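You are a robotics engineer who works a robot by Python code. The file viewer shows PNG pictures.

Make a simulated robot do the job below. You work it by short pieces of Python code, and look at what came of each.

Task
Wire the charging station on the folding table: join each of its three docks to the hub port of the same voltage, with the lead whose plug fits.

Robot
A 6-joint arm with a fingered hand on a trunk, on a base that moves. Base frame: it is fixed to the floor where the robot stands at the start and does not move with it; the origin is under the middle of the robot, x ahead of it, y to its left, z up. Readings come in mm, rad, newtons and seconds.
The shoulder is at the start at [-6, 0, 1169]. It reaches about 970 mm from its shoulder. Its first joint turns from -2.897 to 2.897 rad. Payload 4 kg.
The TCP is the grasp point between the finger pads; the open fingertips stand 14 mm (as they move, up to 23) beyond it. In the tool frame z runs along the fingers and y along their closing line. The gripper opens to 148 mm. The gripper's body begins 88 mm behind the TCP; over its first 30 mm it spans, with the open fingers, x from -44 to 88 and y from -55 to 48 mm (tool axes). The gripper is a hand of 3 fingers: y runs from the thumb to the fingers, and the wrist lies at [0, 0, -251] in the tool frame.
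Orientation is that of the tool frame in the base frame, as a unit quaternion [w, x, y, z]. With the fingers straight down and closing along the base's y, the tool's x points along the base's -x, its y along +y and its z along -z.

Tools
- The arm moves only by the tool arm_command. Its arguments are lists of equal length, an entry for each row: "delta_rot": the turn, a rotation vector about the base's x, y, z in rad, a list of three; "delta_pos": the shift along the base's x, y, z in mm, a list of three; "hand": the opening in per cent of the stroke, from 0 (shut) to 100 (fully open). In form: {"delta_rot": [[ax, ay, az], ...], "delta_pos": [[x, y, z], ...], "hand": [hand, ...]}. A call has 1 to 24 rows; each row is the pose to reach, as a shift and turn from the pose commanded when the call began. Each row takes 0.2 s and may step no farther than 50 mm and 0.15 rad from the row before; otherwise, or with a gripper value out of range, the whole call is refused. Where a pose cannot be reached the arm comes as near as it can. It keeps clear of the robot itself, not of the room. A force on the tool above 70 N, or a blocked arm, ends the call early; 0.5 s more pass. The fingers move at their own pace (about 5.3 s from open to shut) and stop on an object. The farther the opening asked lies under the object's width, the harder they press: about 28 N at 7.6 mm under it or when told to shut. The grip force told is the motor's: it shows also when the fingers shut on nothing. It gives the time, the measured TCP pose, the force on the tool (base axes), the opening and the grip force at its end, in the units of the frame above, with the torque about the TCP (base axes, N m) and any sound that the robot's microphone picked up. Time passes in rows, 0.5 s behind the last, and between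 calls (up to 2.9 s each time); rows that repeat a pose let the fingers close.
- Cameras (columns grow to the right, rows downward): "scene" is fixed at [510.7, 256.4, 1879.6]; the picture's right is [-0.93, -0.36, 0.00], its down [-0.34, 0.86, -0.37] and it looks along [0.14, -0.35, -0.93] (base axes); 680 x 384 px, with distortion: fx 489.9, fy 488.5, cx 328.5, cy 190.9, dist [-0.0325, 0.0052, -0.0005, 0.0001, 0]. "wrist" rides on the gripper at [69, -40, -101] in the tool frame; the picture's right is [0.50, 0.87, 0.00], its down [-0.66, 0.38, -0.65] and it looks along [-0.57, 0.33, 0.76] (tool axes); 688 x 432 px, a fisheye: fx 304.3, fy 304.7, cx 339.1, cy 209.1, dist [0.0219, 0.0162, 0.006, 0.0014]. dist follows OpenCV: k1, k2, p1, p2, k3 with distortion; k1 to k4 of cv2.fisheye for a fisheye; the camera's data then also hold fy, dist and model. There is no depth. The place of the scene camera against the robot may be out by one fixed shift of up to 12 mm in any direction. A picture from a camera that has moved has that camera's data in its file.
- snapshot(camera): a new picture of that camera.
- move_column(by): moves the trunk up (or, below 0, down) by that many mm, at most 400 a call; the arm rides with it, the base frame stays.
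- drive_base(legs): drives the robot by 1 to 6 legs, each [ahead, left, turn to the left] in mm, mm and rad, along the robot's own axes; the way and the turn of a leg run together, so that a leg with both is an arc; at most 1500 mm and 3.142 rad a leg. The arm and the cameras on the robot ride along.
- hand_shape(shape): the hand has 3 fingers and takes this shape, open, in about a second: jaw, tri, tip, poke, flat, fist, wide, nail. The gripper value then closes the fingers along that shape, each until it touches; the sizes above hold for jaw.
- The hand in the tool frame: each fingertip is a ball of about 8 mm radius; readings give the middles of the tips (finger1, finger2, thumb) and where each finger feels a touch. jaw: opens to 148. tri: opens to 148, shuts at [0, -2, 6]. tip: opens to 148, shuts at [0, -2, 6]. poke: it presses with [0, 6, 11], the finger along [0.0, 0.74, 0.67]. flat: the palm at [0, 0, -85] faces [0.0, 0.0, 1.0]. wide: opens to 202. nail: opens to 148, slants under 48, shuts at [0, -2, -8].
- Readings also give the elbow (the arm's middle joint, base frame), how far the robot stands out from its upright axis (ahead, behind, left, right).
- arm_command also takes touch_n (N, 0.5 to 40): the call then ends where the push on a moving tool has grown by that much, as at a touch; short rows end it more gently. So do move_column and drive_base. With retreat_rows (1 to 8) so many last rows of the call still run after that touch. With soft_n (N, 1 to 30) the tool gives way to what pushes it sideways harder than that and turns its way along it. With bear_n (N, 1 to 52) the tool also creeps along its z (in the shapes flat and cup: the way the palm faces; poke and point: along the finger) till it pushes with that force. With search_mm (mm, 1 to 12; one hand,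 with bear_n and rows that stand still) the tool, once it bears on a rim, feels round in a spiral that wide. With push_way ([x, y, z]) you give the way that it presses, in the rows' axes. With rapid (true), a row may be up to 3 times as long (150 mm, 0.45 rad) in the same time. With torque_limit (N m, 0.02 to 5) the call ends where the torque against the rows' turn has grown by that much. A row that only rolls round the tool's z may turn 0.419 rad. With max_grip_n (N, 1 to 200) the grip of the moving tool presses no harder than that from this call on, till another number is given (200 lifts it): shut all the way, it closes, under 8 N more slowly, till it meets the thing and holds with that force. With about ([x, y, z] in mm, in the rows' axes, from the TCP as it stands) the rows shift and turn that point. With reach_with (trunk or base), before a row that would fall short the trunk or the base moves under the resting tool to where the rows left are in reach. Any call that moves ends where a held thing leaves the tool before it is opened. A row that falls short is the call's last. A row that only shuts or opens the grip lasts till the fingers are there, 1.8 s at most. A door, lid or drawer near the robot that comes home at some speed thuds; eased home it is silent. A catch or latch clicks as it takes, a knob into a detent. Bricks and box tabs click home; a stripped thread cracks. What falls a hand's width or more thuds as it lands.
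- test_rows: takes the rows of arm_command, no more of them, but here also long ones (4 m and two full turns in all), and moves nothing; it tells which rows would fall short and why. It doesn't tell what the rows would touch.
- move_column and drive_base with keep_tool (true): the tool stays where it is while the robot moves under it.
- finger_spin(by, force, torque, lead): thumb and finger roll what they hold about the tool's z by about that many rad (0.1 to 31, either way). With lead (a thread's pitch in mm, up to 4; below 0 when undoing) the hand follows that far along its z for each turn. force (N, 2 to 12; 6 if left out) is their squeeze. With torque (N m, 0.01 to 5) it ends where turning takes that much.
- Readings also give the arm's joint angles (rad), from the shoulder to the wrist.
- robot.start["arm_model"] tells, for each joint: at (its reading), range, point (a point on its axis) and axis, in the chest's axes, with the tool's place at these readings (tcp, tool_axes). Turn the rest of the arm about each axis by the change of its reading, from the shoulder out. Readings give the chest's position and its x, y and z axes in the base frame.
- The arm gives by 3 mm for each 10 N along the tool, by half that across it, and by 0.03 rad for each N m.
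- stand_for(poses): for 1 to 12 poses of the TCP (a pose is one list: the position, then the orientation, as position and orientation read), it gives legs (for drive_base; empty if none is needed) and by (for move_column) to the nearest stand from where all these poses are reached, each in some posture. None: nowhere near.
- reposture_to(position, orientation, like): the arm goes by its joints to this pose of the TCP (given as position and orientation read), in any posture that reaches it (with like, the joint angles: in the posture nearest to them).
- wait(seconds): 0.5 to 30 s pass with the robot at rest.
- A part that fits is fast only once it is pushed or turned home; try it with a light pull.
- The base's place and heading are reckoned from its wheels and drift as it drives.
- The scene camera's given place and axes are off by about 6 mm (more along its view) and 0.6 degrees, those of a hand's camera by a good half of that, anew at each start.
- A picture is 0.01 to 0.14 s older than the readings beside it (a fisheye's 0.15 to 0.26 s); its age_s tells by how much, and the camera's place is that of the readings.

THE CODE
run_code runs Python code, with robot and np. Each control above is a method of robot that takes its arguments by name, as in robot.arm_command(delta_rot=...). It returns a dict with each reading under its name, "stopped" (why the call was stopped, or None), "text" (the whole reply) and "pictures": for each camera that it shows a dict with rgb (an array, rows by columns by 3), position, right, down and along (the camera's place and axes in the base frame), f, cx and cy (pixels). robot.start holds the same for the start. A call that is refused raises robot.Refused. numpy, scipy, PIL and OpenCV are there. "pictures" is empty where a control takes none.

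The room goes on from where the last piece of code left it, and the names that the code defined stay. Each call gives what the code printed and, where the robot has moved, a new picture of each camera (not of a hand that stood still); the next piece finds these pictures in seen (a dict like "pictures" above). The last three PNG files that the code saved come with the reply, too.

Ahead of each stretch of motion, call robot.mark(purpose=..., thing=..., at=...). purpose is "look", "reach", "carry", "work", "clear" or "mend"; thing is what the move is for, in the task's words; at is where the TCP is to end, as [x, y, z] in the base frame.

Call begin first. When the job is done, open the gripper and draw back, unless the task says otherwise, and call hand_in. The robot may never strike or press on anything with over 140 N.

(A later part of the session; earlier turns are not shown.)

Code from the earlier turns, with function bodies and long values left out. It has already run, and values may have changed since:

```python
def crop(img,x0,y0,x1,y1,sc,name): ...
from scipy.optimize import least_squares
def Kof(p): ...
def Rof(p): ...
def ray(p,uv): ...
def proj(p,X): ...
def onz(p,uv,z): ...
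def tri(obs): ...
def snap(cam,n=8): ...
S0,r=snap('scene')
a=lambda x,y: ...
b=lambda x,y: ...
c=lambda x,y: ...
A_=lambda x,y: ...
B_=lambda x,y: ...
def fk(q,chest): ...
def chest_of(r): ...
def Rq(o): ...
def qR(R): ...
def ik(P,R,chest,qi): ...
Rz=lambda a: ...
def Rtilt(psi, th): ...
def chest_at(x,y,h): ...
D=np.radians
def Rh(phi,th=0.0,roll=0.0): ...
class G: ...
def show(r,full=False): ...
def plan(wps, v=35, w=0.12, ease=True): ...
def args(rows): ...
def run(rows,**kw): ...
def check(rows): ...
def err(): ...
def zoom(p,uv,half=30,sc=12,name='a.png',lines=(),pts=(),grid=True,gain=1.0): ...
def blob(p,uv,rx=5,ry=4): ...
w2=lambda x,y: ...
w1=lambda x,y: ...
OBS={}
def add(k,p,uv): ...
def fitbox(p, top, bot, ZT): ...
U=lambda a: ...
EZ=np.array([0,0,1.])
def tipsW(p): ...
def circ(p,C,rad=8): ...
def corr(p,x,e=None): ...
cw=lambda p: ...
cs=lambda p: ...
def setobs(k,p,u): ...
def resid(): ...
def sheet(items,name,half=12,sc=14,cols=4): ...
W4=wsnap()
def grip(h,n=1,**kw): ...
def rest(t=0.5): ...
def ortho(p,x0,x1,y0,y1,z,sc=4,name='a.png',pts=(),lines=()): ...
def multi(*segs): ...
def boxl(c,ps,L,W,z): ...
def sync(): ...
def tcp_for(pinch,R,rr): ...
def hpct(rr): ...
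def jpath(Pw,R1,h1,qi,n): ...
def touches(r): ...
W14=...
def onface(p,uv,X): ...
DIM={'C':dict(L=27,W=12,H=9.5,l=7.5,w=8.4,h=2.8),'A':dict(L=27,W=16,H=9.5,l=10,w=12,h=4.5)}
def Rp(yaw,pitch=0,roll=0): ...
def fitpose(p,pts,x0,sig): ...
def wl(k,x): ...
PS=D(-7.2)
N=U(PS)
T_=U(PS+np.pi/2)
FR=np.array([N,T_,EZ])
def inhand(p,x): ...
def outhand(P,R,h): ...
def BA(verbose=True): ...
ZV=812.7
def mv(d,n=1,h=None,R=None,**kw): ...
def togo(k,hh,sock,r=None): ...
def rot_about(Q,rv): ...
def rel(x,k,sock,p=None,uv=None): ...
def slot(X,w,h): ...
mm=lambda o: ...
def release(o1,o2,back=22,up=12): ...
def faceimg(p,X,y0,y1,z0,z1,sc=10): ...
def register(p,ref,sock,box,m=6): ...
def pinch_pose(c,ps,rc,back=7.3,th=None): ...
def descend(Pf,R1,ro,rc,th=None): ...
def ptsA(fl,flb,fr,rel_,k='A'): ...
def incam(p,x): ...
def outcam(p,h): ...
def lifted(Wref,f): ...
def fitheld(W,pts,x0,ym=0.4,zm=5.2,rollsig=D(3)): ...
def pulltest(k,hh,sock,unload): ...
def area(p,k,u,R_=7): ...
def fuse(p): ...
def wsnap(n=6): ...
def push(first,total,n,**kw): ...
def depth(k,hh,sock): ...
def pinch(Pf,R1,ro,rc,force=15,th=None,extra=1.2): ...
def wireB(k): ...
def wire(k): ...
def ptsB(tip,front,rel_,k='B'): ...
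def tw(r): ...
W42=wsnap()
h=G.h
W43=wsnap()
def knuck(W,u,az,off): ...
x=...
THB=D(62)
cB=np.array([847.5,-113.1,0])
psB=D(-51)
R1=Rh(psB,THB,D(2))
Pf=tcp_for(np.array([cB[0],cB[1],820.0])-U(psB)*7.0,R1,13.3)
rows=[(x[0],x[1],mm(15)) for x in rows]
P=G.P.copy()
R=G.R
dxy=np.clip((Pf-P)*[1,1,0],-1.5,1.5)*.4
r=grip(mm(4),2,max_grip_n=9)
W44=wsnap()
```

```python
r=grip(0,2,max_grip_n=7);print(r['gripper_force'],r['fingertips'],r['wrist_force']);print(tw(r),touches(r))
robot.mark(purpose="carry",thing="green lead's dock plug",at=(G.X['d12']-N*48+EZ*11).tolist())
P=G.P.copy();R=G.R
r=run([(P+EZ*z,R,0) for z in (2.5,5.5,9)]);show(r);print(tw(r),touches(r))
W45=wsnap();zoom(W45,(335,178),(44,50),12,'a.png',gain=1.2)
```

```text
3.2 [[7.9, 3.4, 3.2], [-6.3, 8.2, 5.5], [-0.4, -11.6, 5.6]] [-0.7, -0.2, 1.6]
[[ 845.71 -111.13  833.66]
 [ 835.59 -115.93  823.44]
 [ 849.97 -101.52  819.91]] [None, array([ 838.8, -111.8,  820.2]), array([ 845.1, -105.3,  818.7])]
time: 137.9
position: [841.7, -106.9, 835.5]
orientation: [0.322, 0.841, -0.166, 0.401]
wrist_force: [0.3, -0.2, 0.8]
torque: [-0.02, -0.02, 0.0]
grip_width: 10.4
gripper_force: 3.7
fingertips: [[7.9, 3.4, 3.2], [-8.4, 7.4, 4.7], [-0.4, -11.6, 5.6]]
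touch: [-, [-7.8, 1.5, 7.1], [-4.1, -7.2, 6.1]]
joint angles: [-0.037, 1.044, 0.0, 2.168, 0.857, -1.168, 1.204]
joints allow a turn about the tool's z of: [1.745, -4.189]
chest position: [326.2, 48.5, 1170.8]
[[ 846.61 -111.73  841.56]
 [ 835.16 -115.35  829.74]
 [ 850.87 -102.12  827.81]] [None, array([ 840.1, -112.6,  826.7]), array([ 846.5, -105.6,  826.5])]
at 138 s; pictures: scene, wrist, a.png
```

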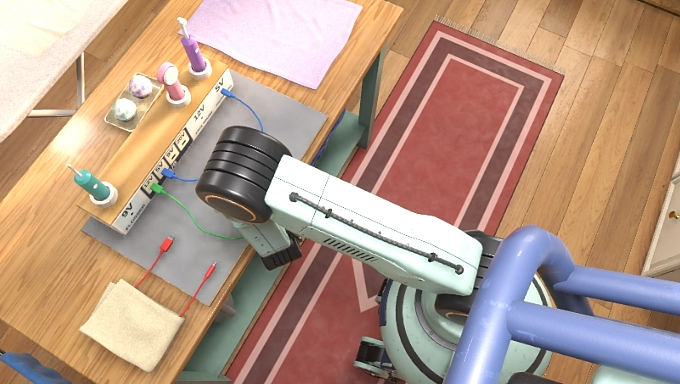

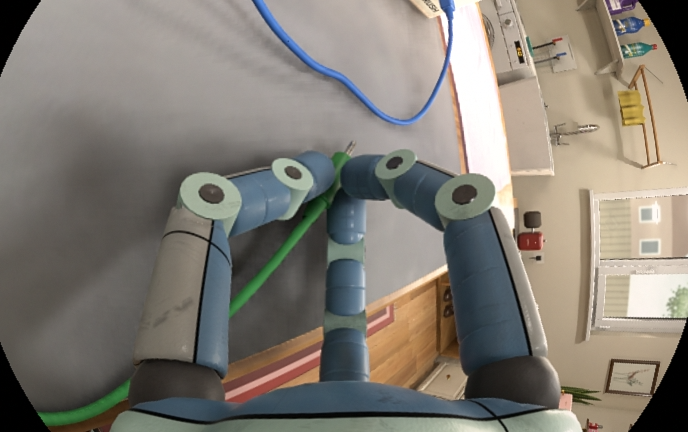

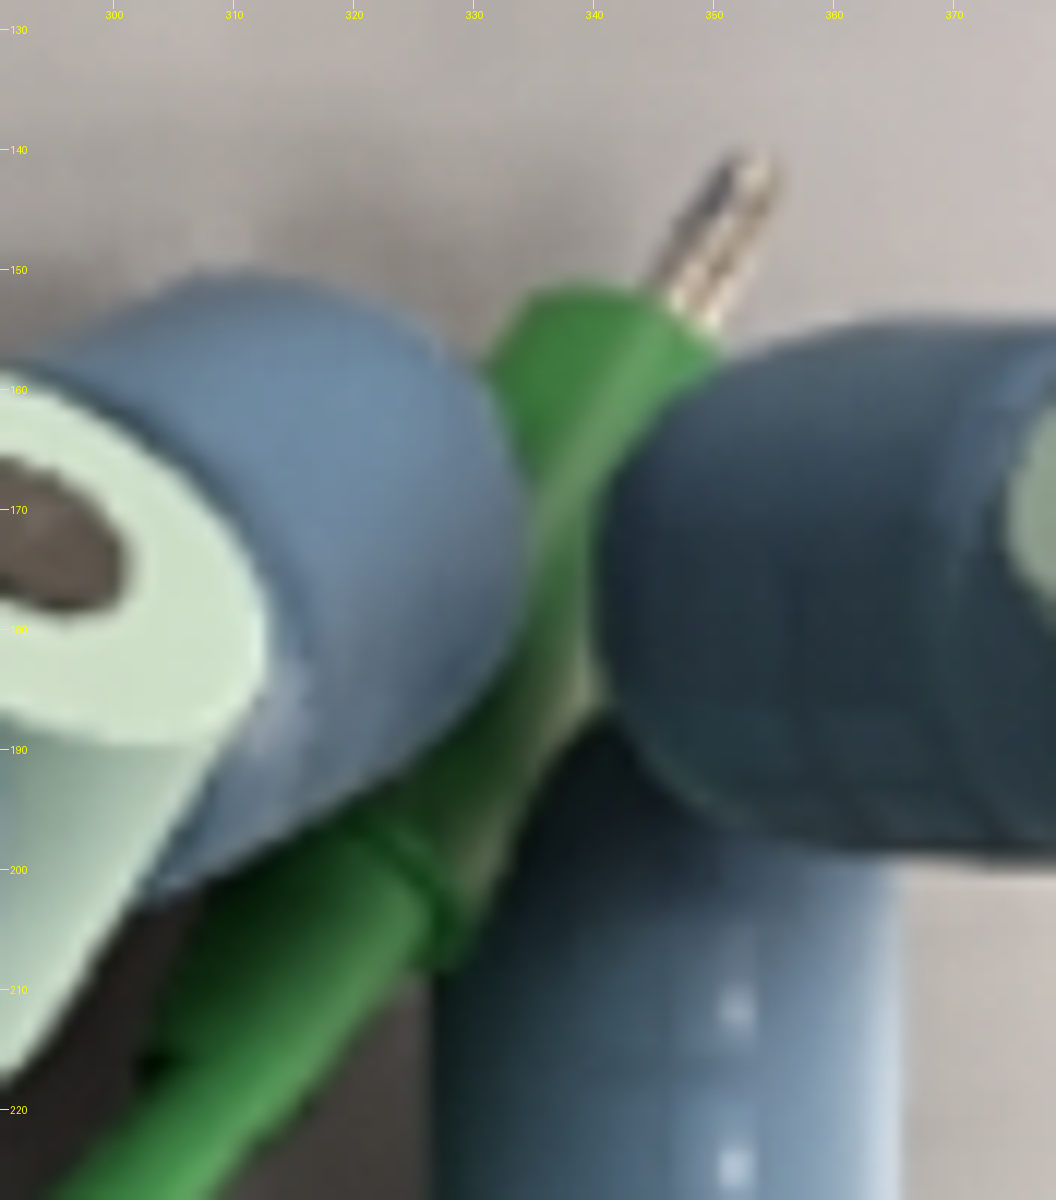

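```python
x45=fitheld(W45,ptsB((353.7,141.5),(341.8,160),(308,220)),np.array([856,-123,825.3,D(-47),0,0]),ym=0.3,zm=3.5,rollsig=D(.1));print(x45[:3],np.degrees(x45[3:]))
hB=inhand(W45,x45);Rin=Rz(PS-x45[3]+D(2))@G.R
Ppre=G.X['d12']-N*(13.2+15)-Rin@hB[0]
rows=plan([(G.P+[10,-8,9],Rz(D(4))@G.R,0),(G.P+[48,-42,23],Rz(D(20))@G.R,0),(Ppre-N*25+T_*3,Rz(-D(3))@Rin,0),(Ppre,Rin,0)],v=10,w=.06);print(len(rows),check(rows)[[0,-1]])
r=run(rows);rest();show(G.r);err()
W46=wsnap();zoom(W46,(340,168),(50,62),10,'a.png')
```

```text
res [-0.8  0.5  1.1 -0.8 -0.2  0.5] mid in plug [-20.01  -0.41   4.13]
[ 856.02 -124.66  824.92] [-50.17   0.26   0.  ]
16 [[-0.01  1.02  2.18  0.79 -1.17  1.19  0.  ]
 [ 0.48  1.01  1.89 -0.45 -0.93  1.21  0.  ]]
time: 142.0
position: [970.0, -182.6, 862.4]
orientation: [0.148, 0.84, 0.168, 0.494]
wrist_force: [0.4, 0.4, -0.2]
mean force: [-0.13, -0.04, -0.21]
torque: [-0.02, -0.01, -0.01]
grip_width: 10.4
gripper_force: 3.3
fingertips: [[7.9, 3.4, 3.2], [-8.4, 7.4, 4.7], [-0.4, -11.6, 5.6]]
touch: [-, [-8.1, 1.1, 6.3], [-4.3, -6.9, 5.7]]
joint angles: [0.478, 1.018, 0.0, 1.887, -0.443, -0.93, 1.201]
chest position: [326.3, 48.5, 1170.8]
err pos [-0.83 -1.64 -0.15] rot deg [-0.16 -0.22 -0.26]
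at 142 s; pictures: scene, wrist, a.png
```

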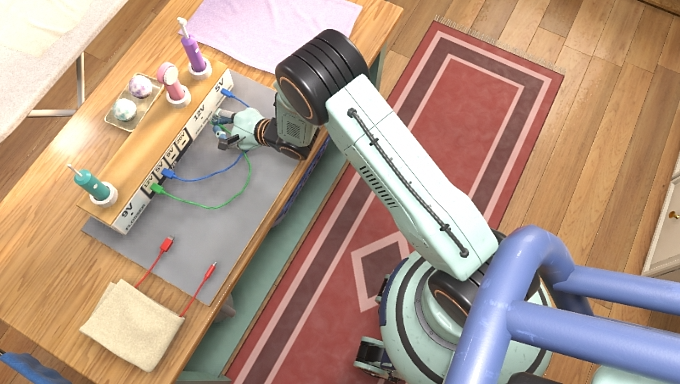

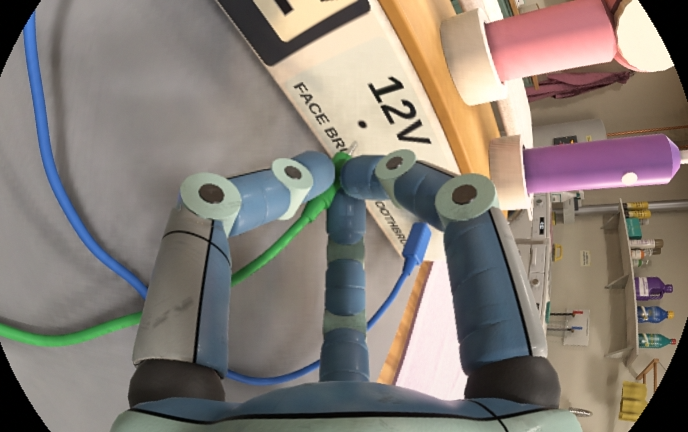

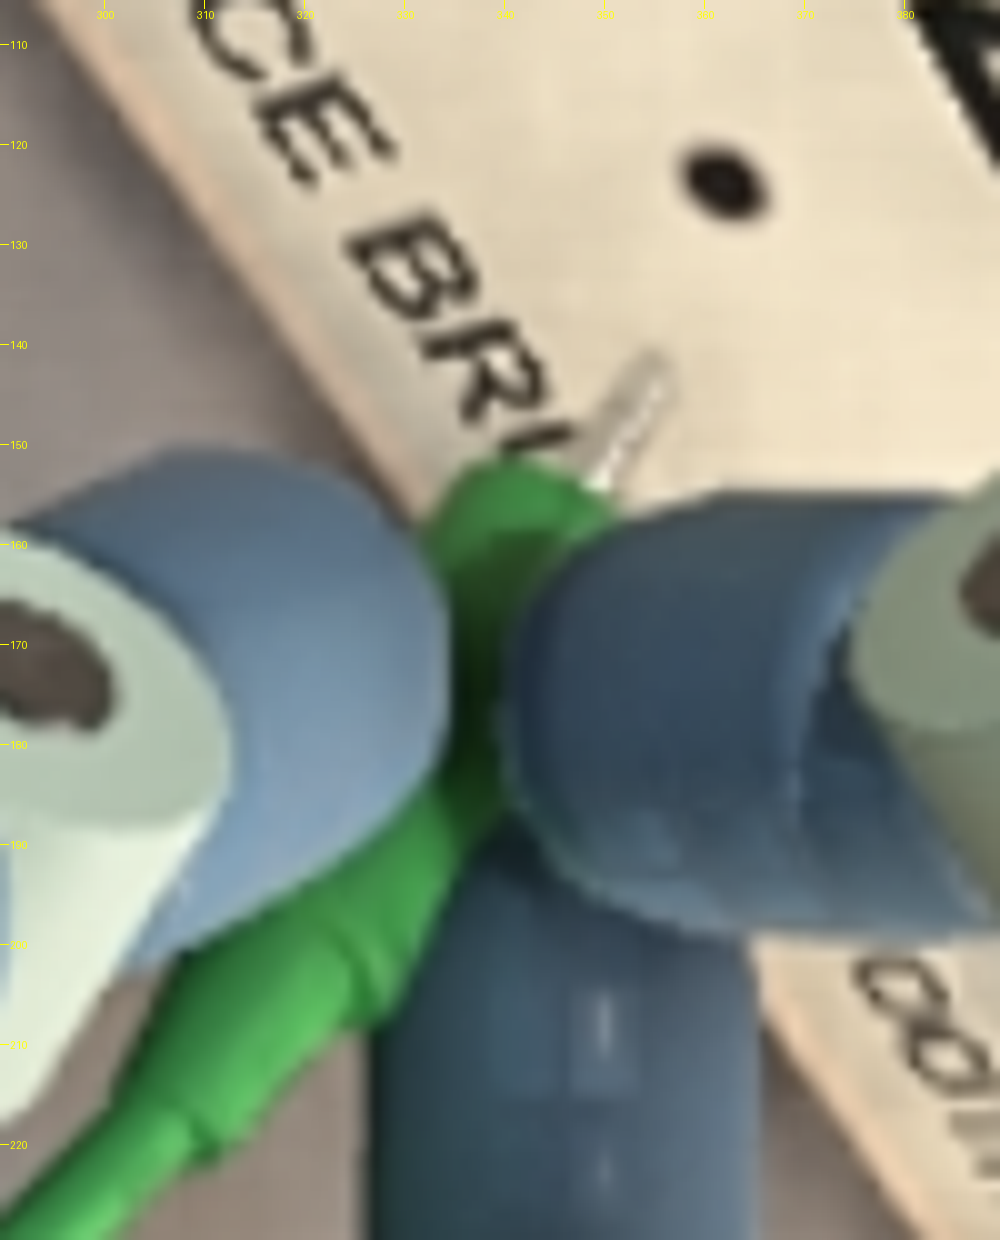

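```python
setobs('d12',W46,blob(W46,(362,124),7,7));print(OBS['d12'][-1][1])
DIM['B']['l']=13.8
x44=fitpose(cw(W44),ptsB((356.3,141.7),(344.7,160.3),(311.3,220.3)),np.array([855,-122,818.2,psB,0,0]),np.array([9,9,.01,1,D(.5),D(.1)]));print((tipsW(W44)-x44[:3])@Rp(*x44[3:]))
def fitB(W,pts,x0,ym,zm,sy=D(1.2),sp=D(4)):
    M=np.array([m for m,u in pts],float);Uv=np.array([u for m,u in pts],float);p=cw(W);mid=tipsW(W)[1:].mean(0)
    def f(x):
        m=(mid-x[:3])@Rp(*x[3:])
        return np.r_[((proj(p,x[:3]+M@Rp(*x[3:]).T)-Uv)/np.array([[.3],[1.],[.5]])).ravel(),(x-x0)/np.array([9,9,9,sy,sp,D(.1)]),(m[1]-ym)/.3,(m[2]-zm)/.5]
    o=least_squares(f,x0);print('res',(o.fun[:-8]).round(1),'mid in plug',(mid-o.x[:3])@Rp(*o.x[3:]));return o.x
m44=((tipsW(W44)-x44[:3])@Rp(*x44[3:]))[1:].mean(0)
x45=fitB(W45,ptsB((353.7,141.5),(341.8,160),(308,220)),outhand(W45['P'],W45['R'],inhand(W44,x44)),m44[1],m44[2],sy=D(3),sp=D(1));print(np.degrees(x45[3:]))
x46=fitB(W46,ptsB((355.3,141.8),(342.5,160.3),(306,218.5)),outhand(W46['P'],W46['R'],inhand(W45,x45)),m44[1],m44[2])
rel(x46,'B','d12');rel(x46,'B','d12',cw(W46),OBS['d12'][-1][1])
zoom(cw(W46),(340,168),(50,62),10,'a.png',lines=wl('B',x46),pts=[G.X['d12']])
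Sx,_=snap('scene');zoom(cs(Sx),(218,130),24,18,'b.png')
```

```text
[361.89 123.91]
pose [ 855.5  -123.61  818.2 ] [-50.63   0.5    0.  ] res [-0.3  0.1  1.  -0.7 -0.5  0.5]
[[-18.04   0.54  13.38]
 [-18.26  -9.82   5.41]
 [-20.25  10.02   3.59]]
res [-0.3  0.2  1.4 -0.7  0.   0.1] mid in plug [-20.55   0.02   4.64]
[-50.35   0.13   0.13]
res [-0.3  0.   1.5 -1.1  0.1  0.5] mid in plug [-20.27   0.02   4.79]
tip->socket [13.59  2.59 -0.35] ypr [ 0.13 -1.54 -0.21]
tip->socket [13.59  2.12 -0.58] ypr [ 0.13 -1.54 -0.21]
at 142 s; pictures: a.png, b.png
```

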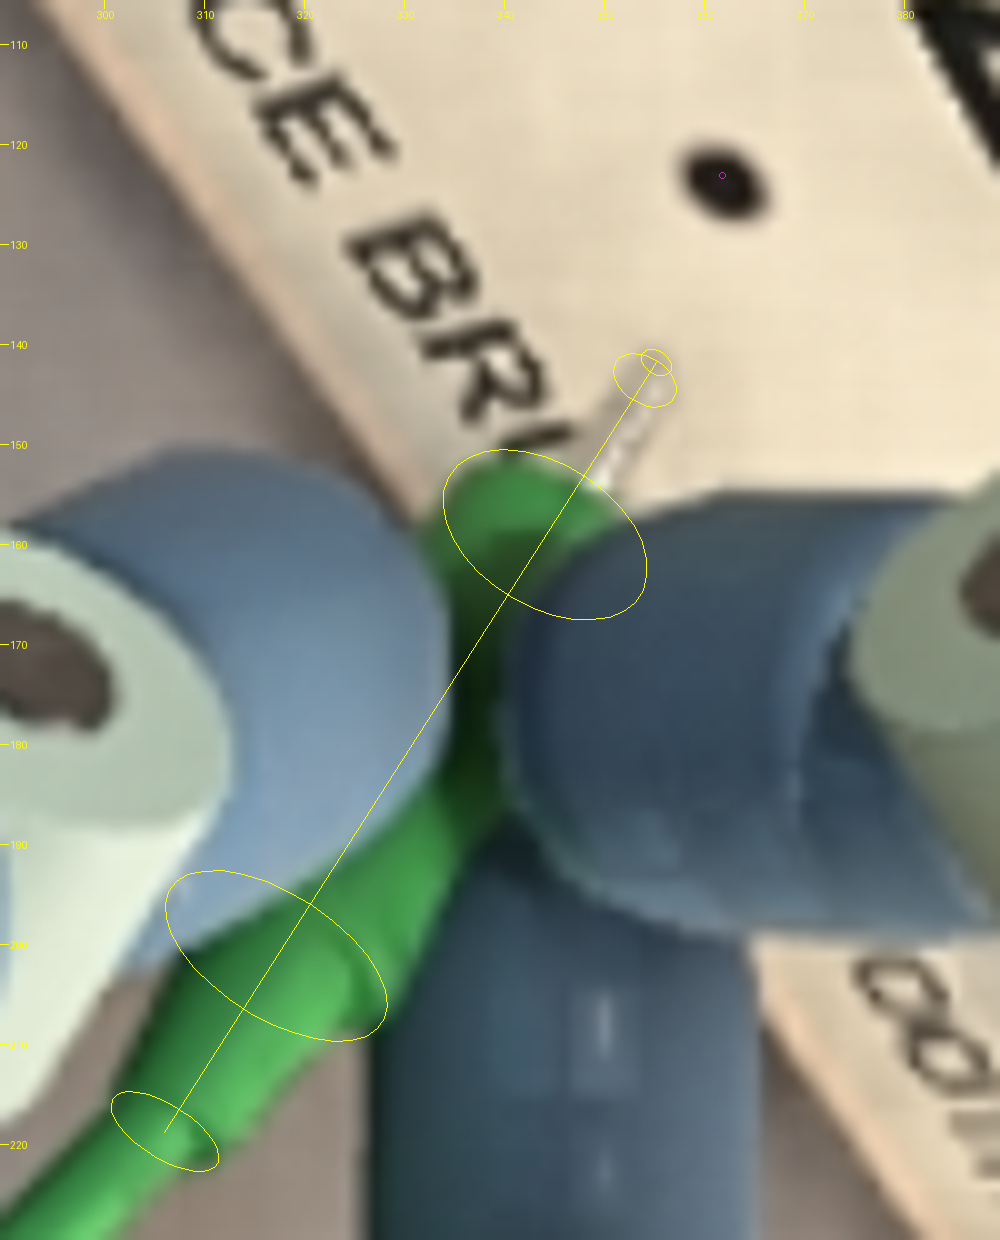

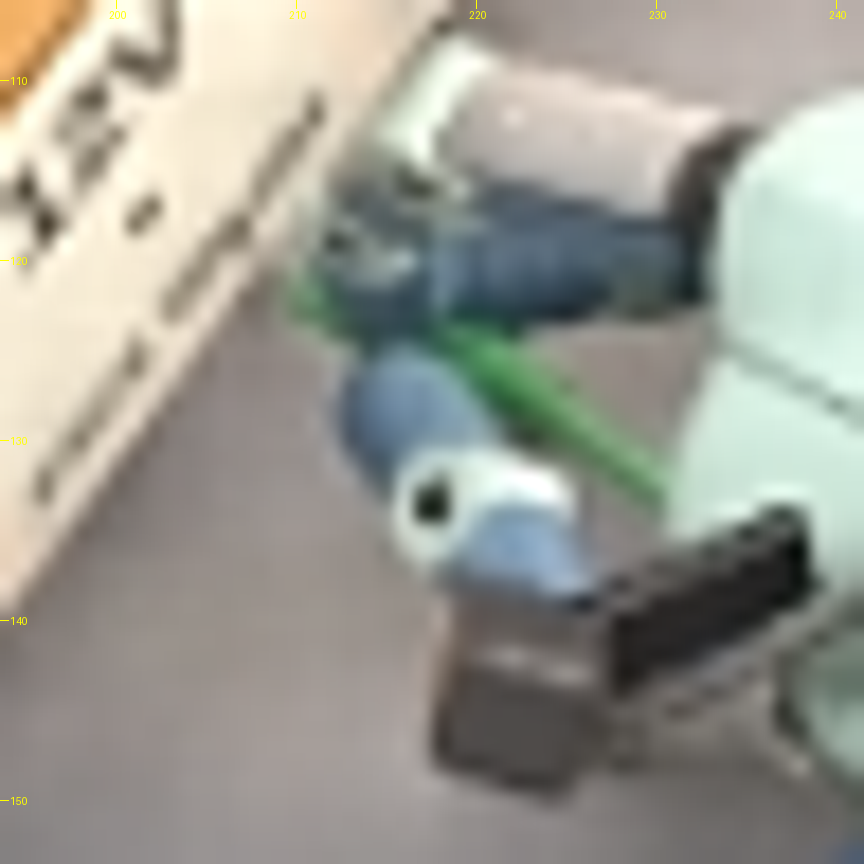

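```python
hB=inhand(W46,x46);hc=incam(W46,x46)
robot.mark(purpose="work",thing="green lead's plug into the 12V dock",at=(np.array(G.r['position'])+np.array([27,2.4,0])@FR).tolist())
mv([10,2.5,-0.1],4);rest();show(G.r);togo('B',hB,'d12')
W47=wsnap();q=register(W47,W46,'d12',(-8,20,6,26));x=outhand(q['position'],Rof(q),hc);rel(x,'B','d12');print(proj(q,G.X['d12']))
zoom(q,(345,155),(26,30),18,'a.png',lines=[np.array([x[:3]+Rp(*x[3:])@[13.8,0,0]+N*i for i in (0,6)])])
```

```text
time: 143.8
position: [980.7, -181.2, 862.4]
orientation: [0.148, 0.84, 0.168, 0.494]
wrist_force: [0.6, 0.6, -0.9]
mean force: [0.19, -0.2, 0.04]
torque: [0.0, 0.01, 0.01]
grip_width: 10.4
gripper_force: 3.4
fingertips: [[7.9, 3.4, 3.2], [-8.4, 7.4, 4.7], [-0.4, -11.6, 5.6]]
touch: [-, [-7.9, 0.7, 7.9], [-3.9, -7.0, 5.7]]
joint angles: [0.466, 1.026, 0.0, 1.855, -0.438, -0.909, 1.208]
chest position: [326.3, 48.5, 1170.8]
to go [ 4.12  0.08 -0.23] ypr [ 0.13 -1.54 -0.21] F [ 0.21 -0.17  0.04]
register 0.99 0.6 0.6
tip->socket [3.9  0.29 0.6 ] ypr [ 0.23 -1.64 -0.09]
[358.65 136.67]
at 144 s; pictures: scene, wrist, a.png
```

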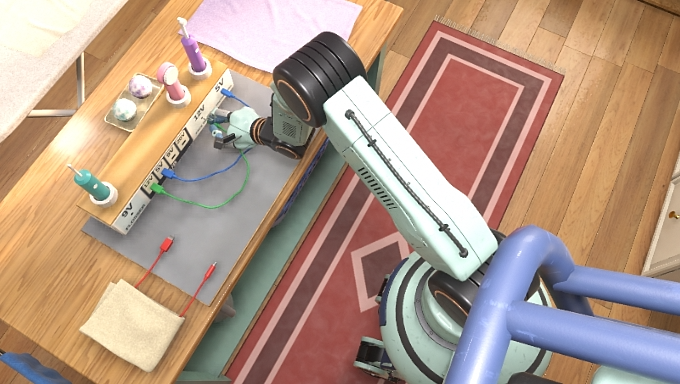

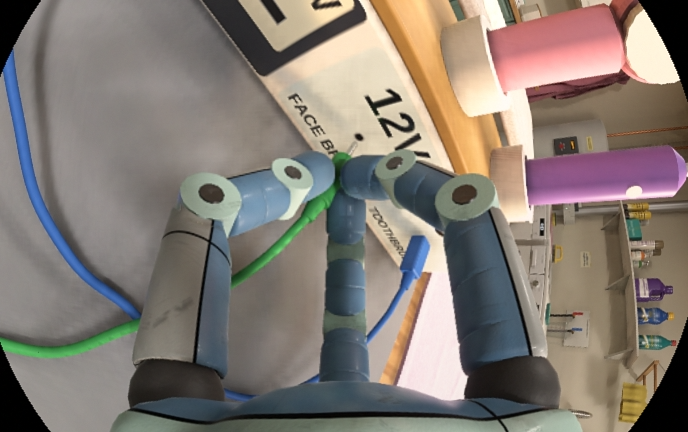

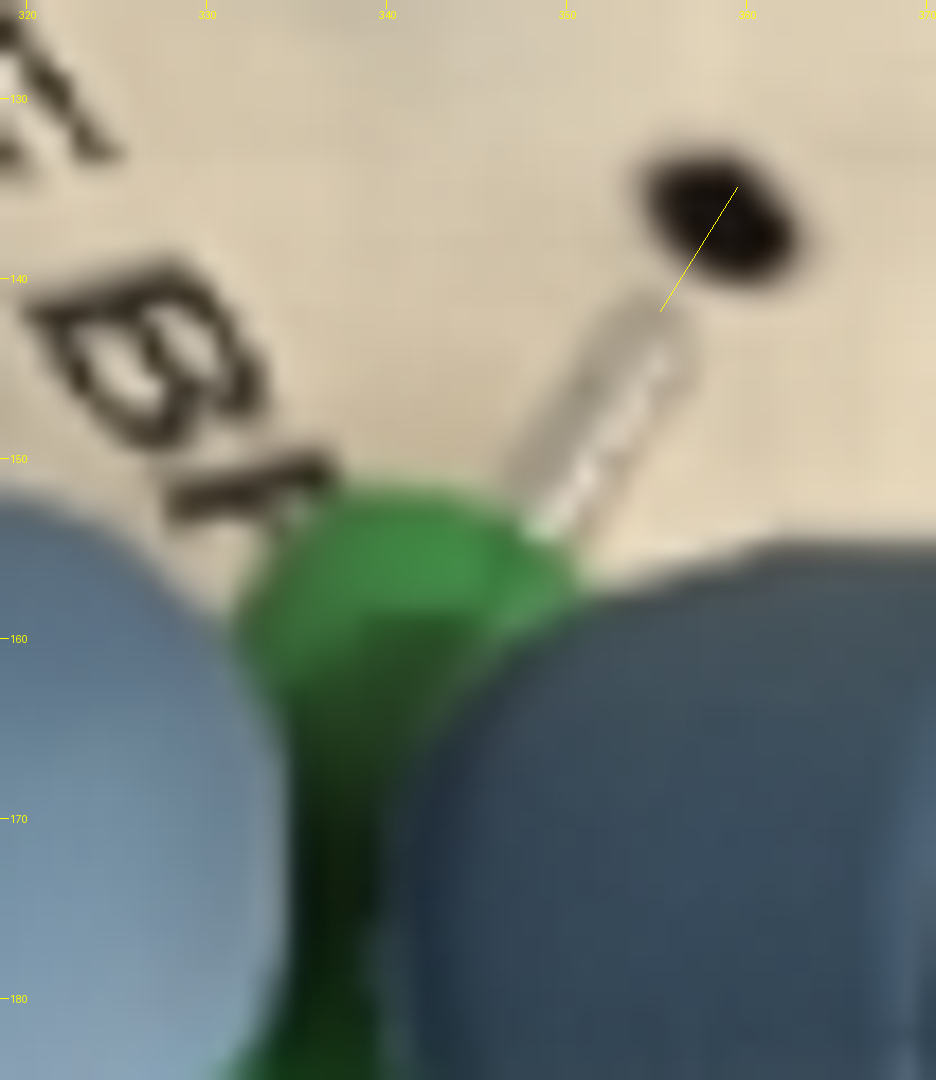

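```python
r=push([1.5,0.3,0.4],9.5,10,touch_n=1.6);show(r);depth('B',hB,'d12')
W48=wsnap();q=register(W48,W46,'d12',(-8,20,6,26))
zoom(q,(335,178),(44,50),12,'a.png',lines=wl('B',np.r_[G.X['d12'],PS,0,0])[:1])
```

```text
time: 146.5
position: [991.0, -181.1, 862.1]
orientation: [0.148, 0.84, 0.168, 0.494]
wrist_force: [-0.4, -0.4, 1.0]
torque: [0.01, 0.02, 0.01]
grip_width: 10.7
gripper_force: 2.9
fingertips: [[7.9, 3.4, 3.2], [-6.5, 3.7, 3.7], [0.4, -9.6, 3.7]]
touch: [-, [-5.2, 0.8, 10.2], -]
joint angles: [0.457, 1.033, 0.0, 1.824, -0.435, -0.887, 1.218]
joints allow a turn about the tool's z of: [1.745, -4.189]
chest position: [326.2, 48.5, 1170.8]
to go [-6.08 -1.31  0.07] ypr [ 0.13 -1.54 -0.21] F [-0.35 -0.45  1.  ]
register 0.9 0.4 0.6
at 146 s; pictures: scene, wrist, a.png
```

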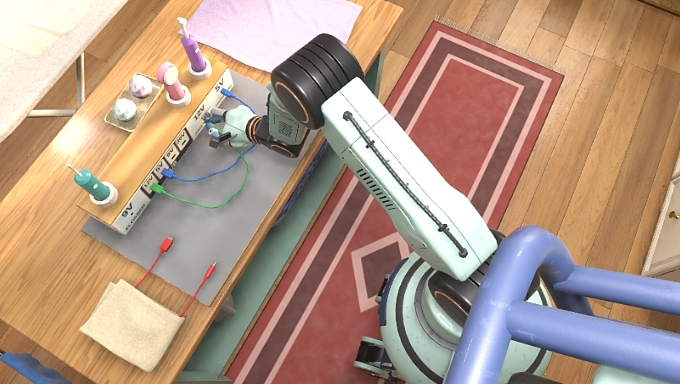

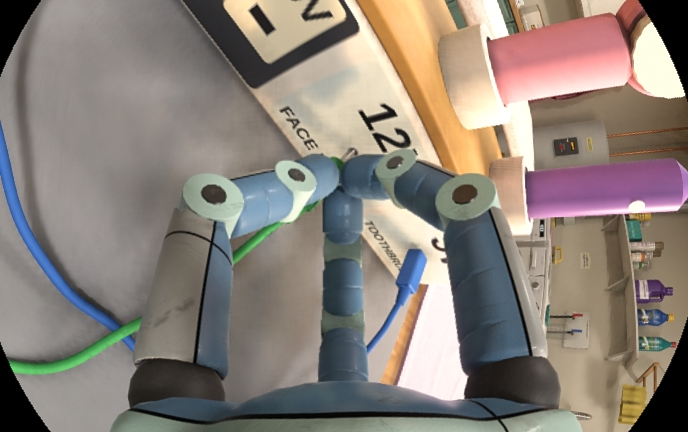

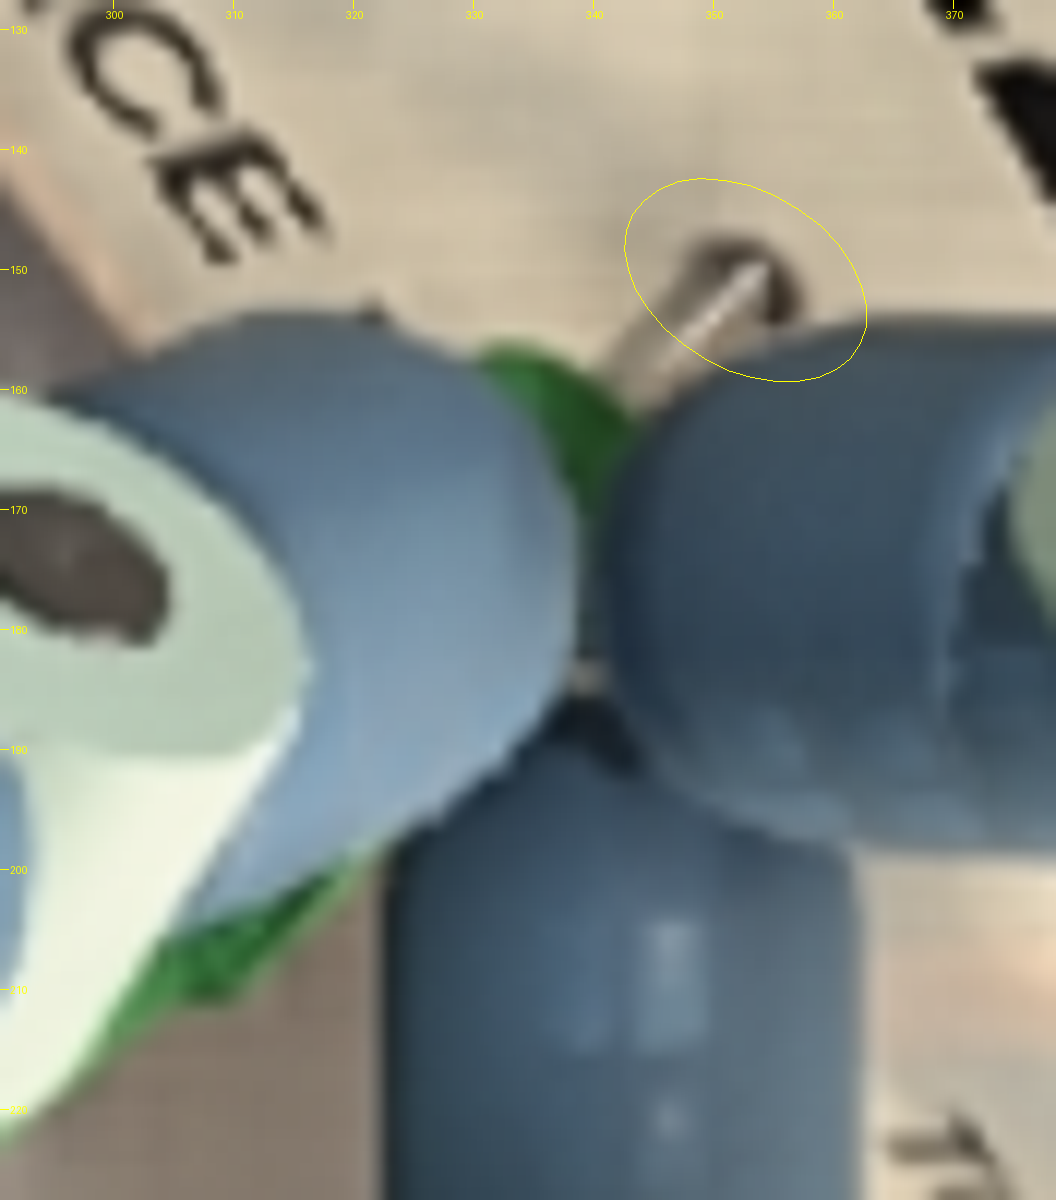

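```python
rest();show(G.r)
W49=wsnap();q=register(W49,W46,'d12',(-8,20,6,26))
zoom(q,(325,185),(54,56),10,'a.png',lines=wl('B',np.r_[G.X['d12'],PS,0,0])[:1])
Sx,_=snap('scene');zoom(cs(Sx),(214,128),24,18,'b.png')
print(tipsW(W49),touches(G.r))
```

```text
time: 147.0
position: [990.9, -181.0, 862.1]
orientation: [0.148, 0.84, 0.168, 0.494]
wrist_force: [-0.1, 0.8, -0.3]
mean force: [-0.36, -0.26, 0.52]
torque: [-0.02, 0.01, 0.02]
grip_width: 10.1
gripper_force: 3.3
fingertips: [[7.7, 4.1, 3.6], [-6.5, 3.7, 3.7], [0.4, -9.6, 3.7]]
touch: [-, [-4.7, 1.2, 10.2], -]
joint angles: [0.457, 1.033, 0.0, 1.826, -0.435, -0.887, 1.218]
chest position: [326.2, 48.5, 1170.8]
register 0.89 0.5 0.4
[[ 998.12 -181.43  868.1 ]
 [ 991.69 -187.17  856.8 ]
 [ 993.02 -172.24  856.67]] [None, array([ 997.9, -184.9,  854.2]), None]
at 147 s; pictures: scene, wrist, a.png, b.png
```

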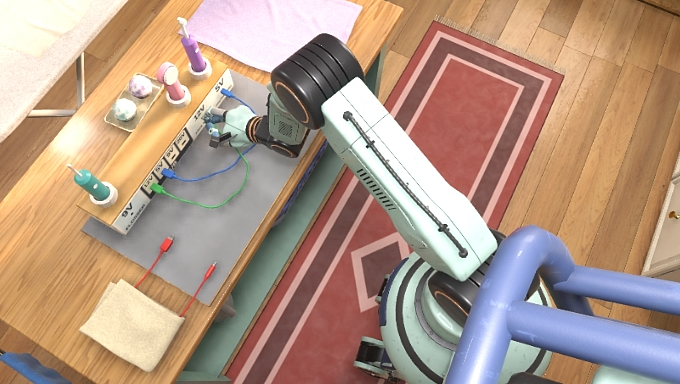

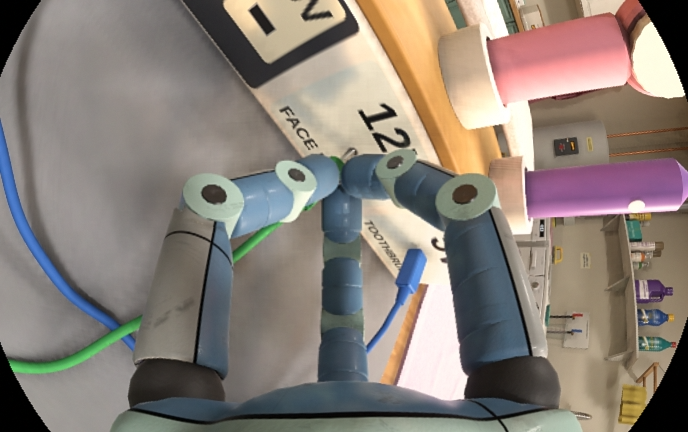

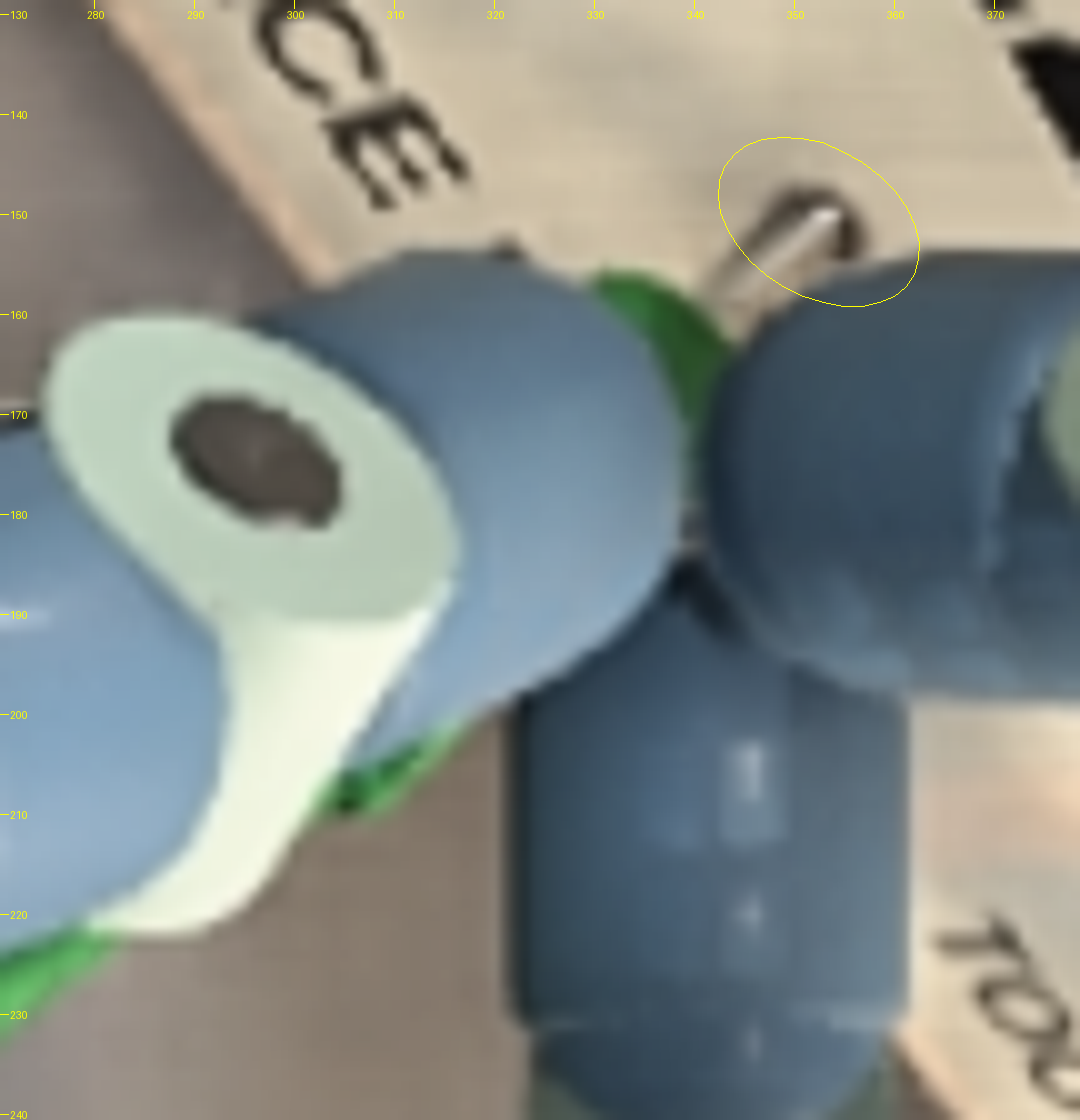

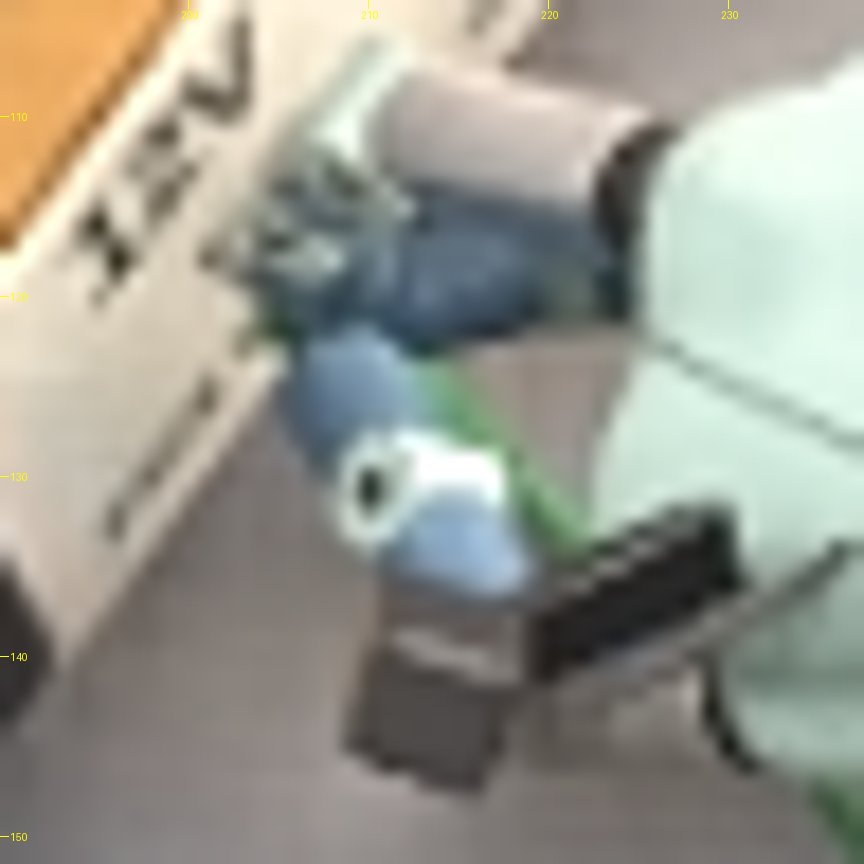

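```python
robot.mark(purpose="mend",thing="green lead's dock plug",at=(G.P-EZ*8).tolist())
r=grip(mm(21),1);rest();show(G.r)
W50=wsnap();q=register(W50,W46,'d12',(2,22,6,26))
zoom(q,(325,185),(54,56),10,'a.png',lines=wl('B',np.r_[G.X['d12'],PS,0,0])[:1])
Sx,_=snap('scene');zoom(cs(Sx),(214,128),24,18,'b.png',pts=[G.X['d12']])
print(tipsW(W50),touches(G.r))
```

```text
time: 148.4
position: [991.0, -181.0, 862.0]
orientation: [0.148, 0.84, 0.168, 0.494]
wrist_force: [-1.2, -0.6, -0.4]
mean force: [0.03, 0.0, -0.04]
torque: [-0.01, 0.01, 0.01]
grip_width: 19.7
gripper_force: 0.0
fingertips: [[16.4, 9.0, 5.9], [-16.1, 8.9, 6.2], [-0.8, -18.2, 6.0]]
joint angles: [0.457, 1.033, 0.0, 1.824, -0.435, -0.887, 1.218]
chest position: [326.3, 48.5, 1170.8]
register 0.97 0.4 0.4
[[1004.87 -182.25  875.74]
 [ 990.33 -196.11  850.2 ]
 [ 993.43 -165.16  850.99]] []
at 148 s; pictures: scene, wrist, a.png, b.png
```

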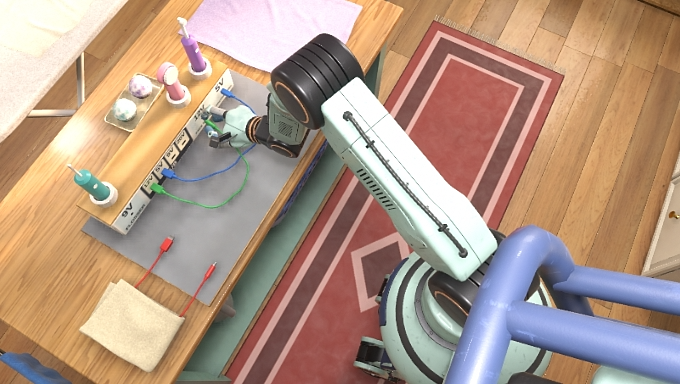

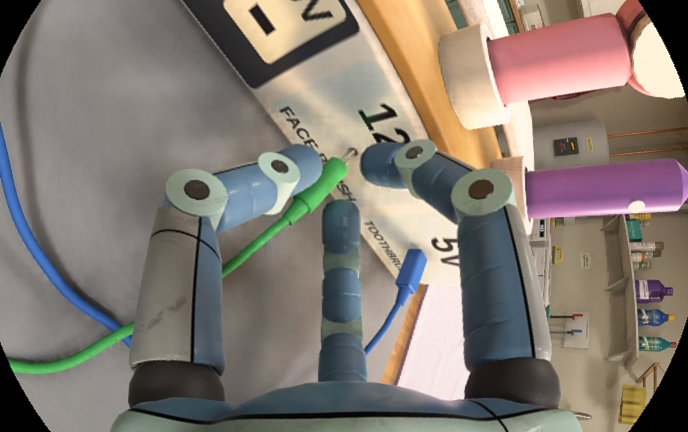

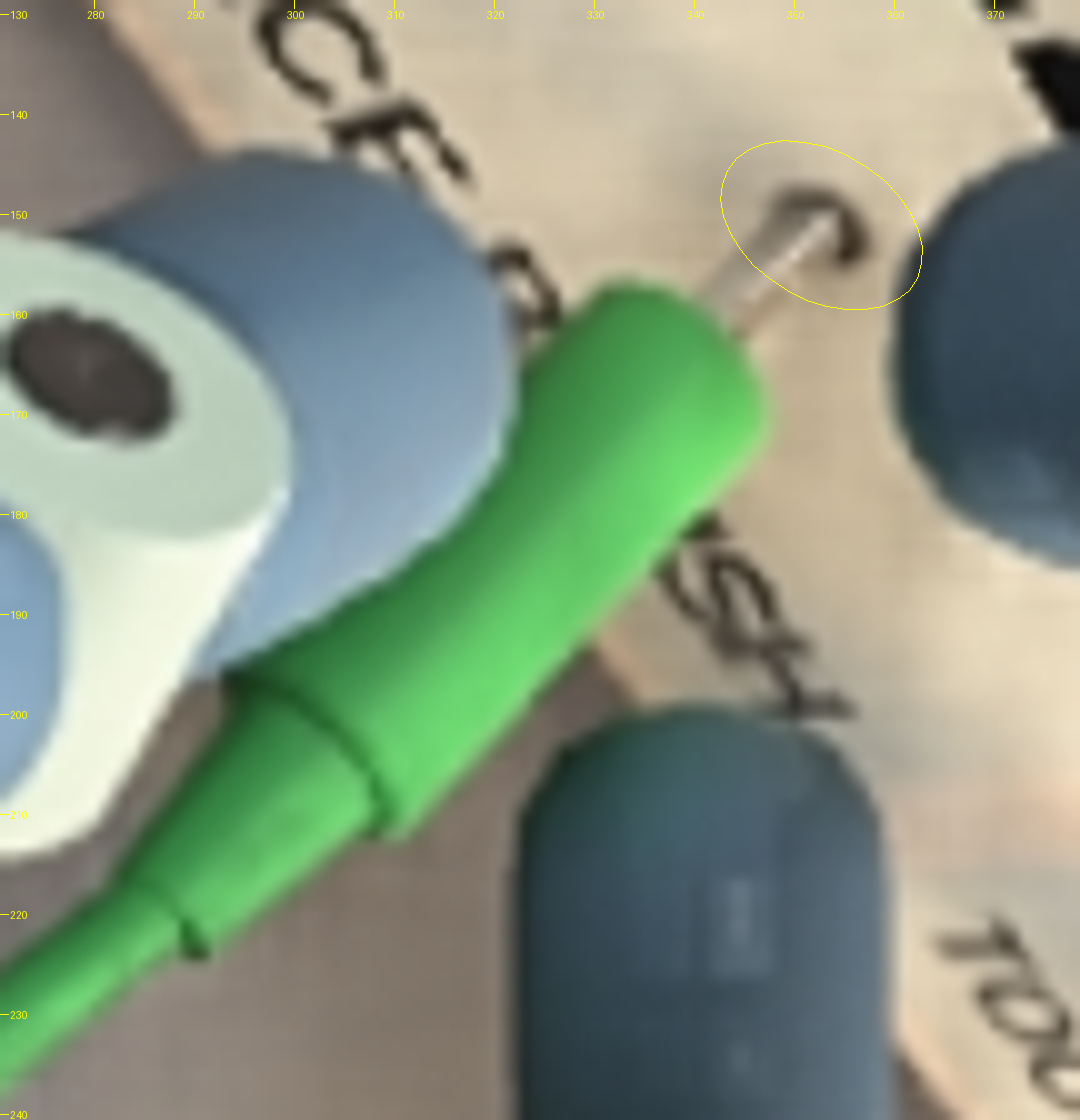

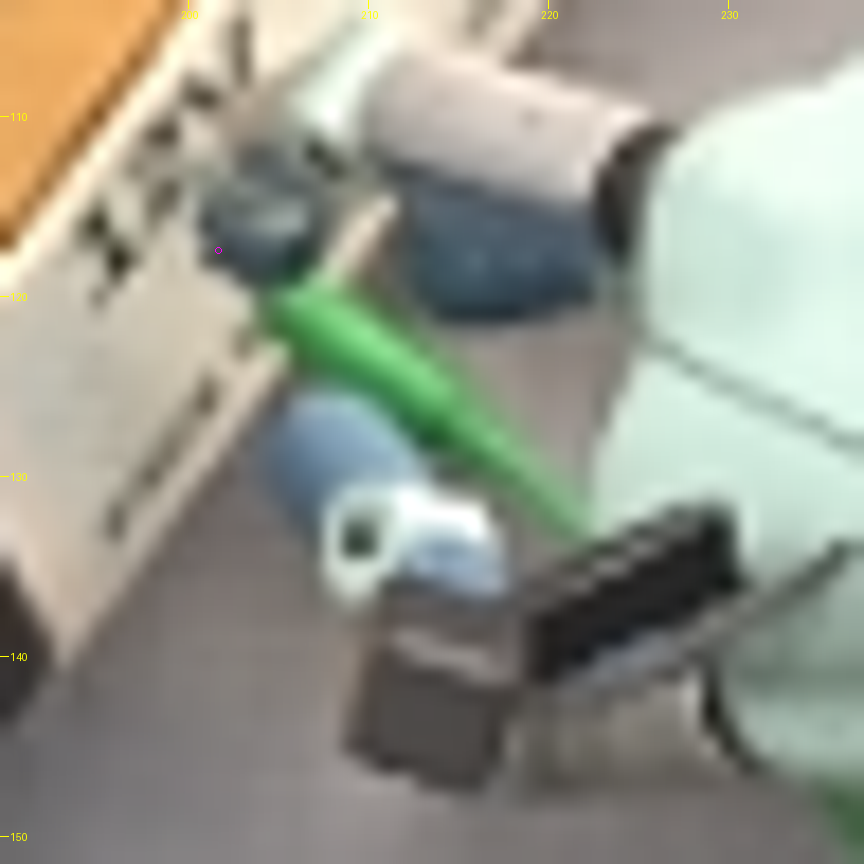

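```python
def fithang(q,Sx,sock,wp,sp,soff=None):
    X=G.X[sock];qs=cs(Sx);soff=[v for p,v in OBS[sock] if p is S0][0]-proj(cs(S0),X)
    def pose(y): R=Rp(y[1],y[2]);return np.r_[X+y[3]*T_+y[4]*EZ-R[:,0]*y[0],y[1],y[2],0]
    def f(y):
        x=pose(y);Pn=x[:3]+np.outer([0,-28,-38],Rp(*x[3:])[:,0])
        return np.r_[((proj(q,Pn)-wp)/.5).ravel(),((proj(qs,Pn)+soff-sp)/.35).ravel() if sp is not None else [],y[3:]/.3]
    o=least_squares(f,[10,PS,0,0,0]);print('gap',o.x[0],'yaw',np.degrees(o.x[1]-PS),'pitch',np.degrees(o.x[2]),o.fun.round(1));return pose(o.x)
x50=fithang(q,Sx,'d12',np.array([(337.3,165.3),(301.3,204),(286.3,220.7)]),np.array([(205.3,120.5),(214.3,126.7),(217.5,129.3)]))
print((tipsW(W50)-x50[:3])@Rp(*x50[3:]));print((np.array([997.9,-184.9,854.2])-x50[:3])@Rp(*x50[3:]),(tipsW(W49)-x50[:3])@Rp(*x50[3:]))
zoom(q,(325,185),(54,56),10,'a.png',lines=wl('B',x50))
```

```text
gap 12.605615133550597 yaw -6.1027200372811095 pitch -8.2900469789296 [ 1.   0.5 -0.2  0.2  0.4 -1.7  1.8 -0.4  2.4  0.6  2.6 -0.1  1.3 -0.5]
[[ -0.27  -0.14  26.44]
 [-14.8  -16.98   2.75]
 [-18.75  13.86   4.12]]
[-9.49 -4.32  6.01] [[ -8.06  -0.9   19.85]
 [-14.58  -7.96   9.39]
 [-16.71   6.87   9.57]]
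at 148 s; pictures: a.png
```

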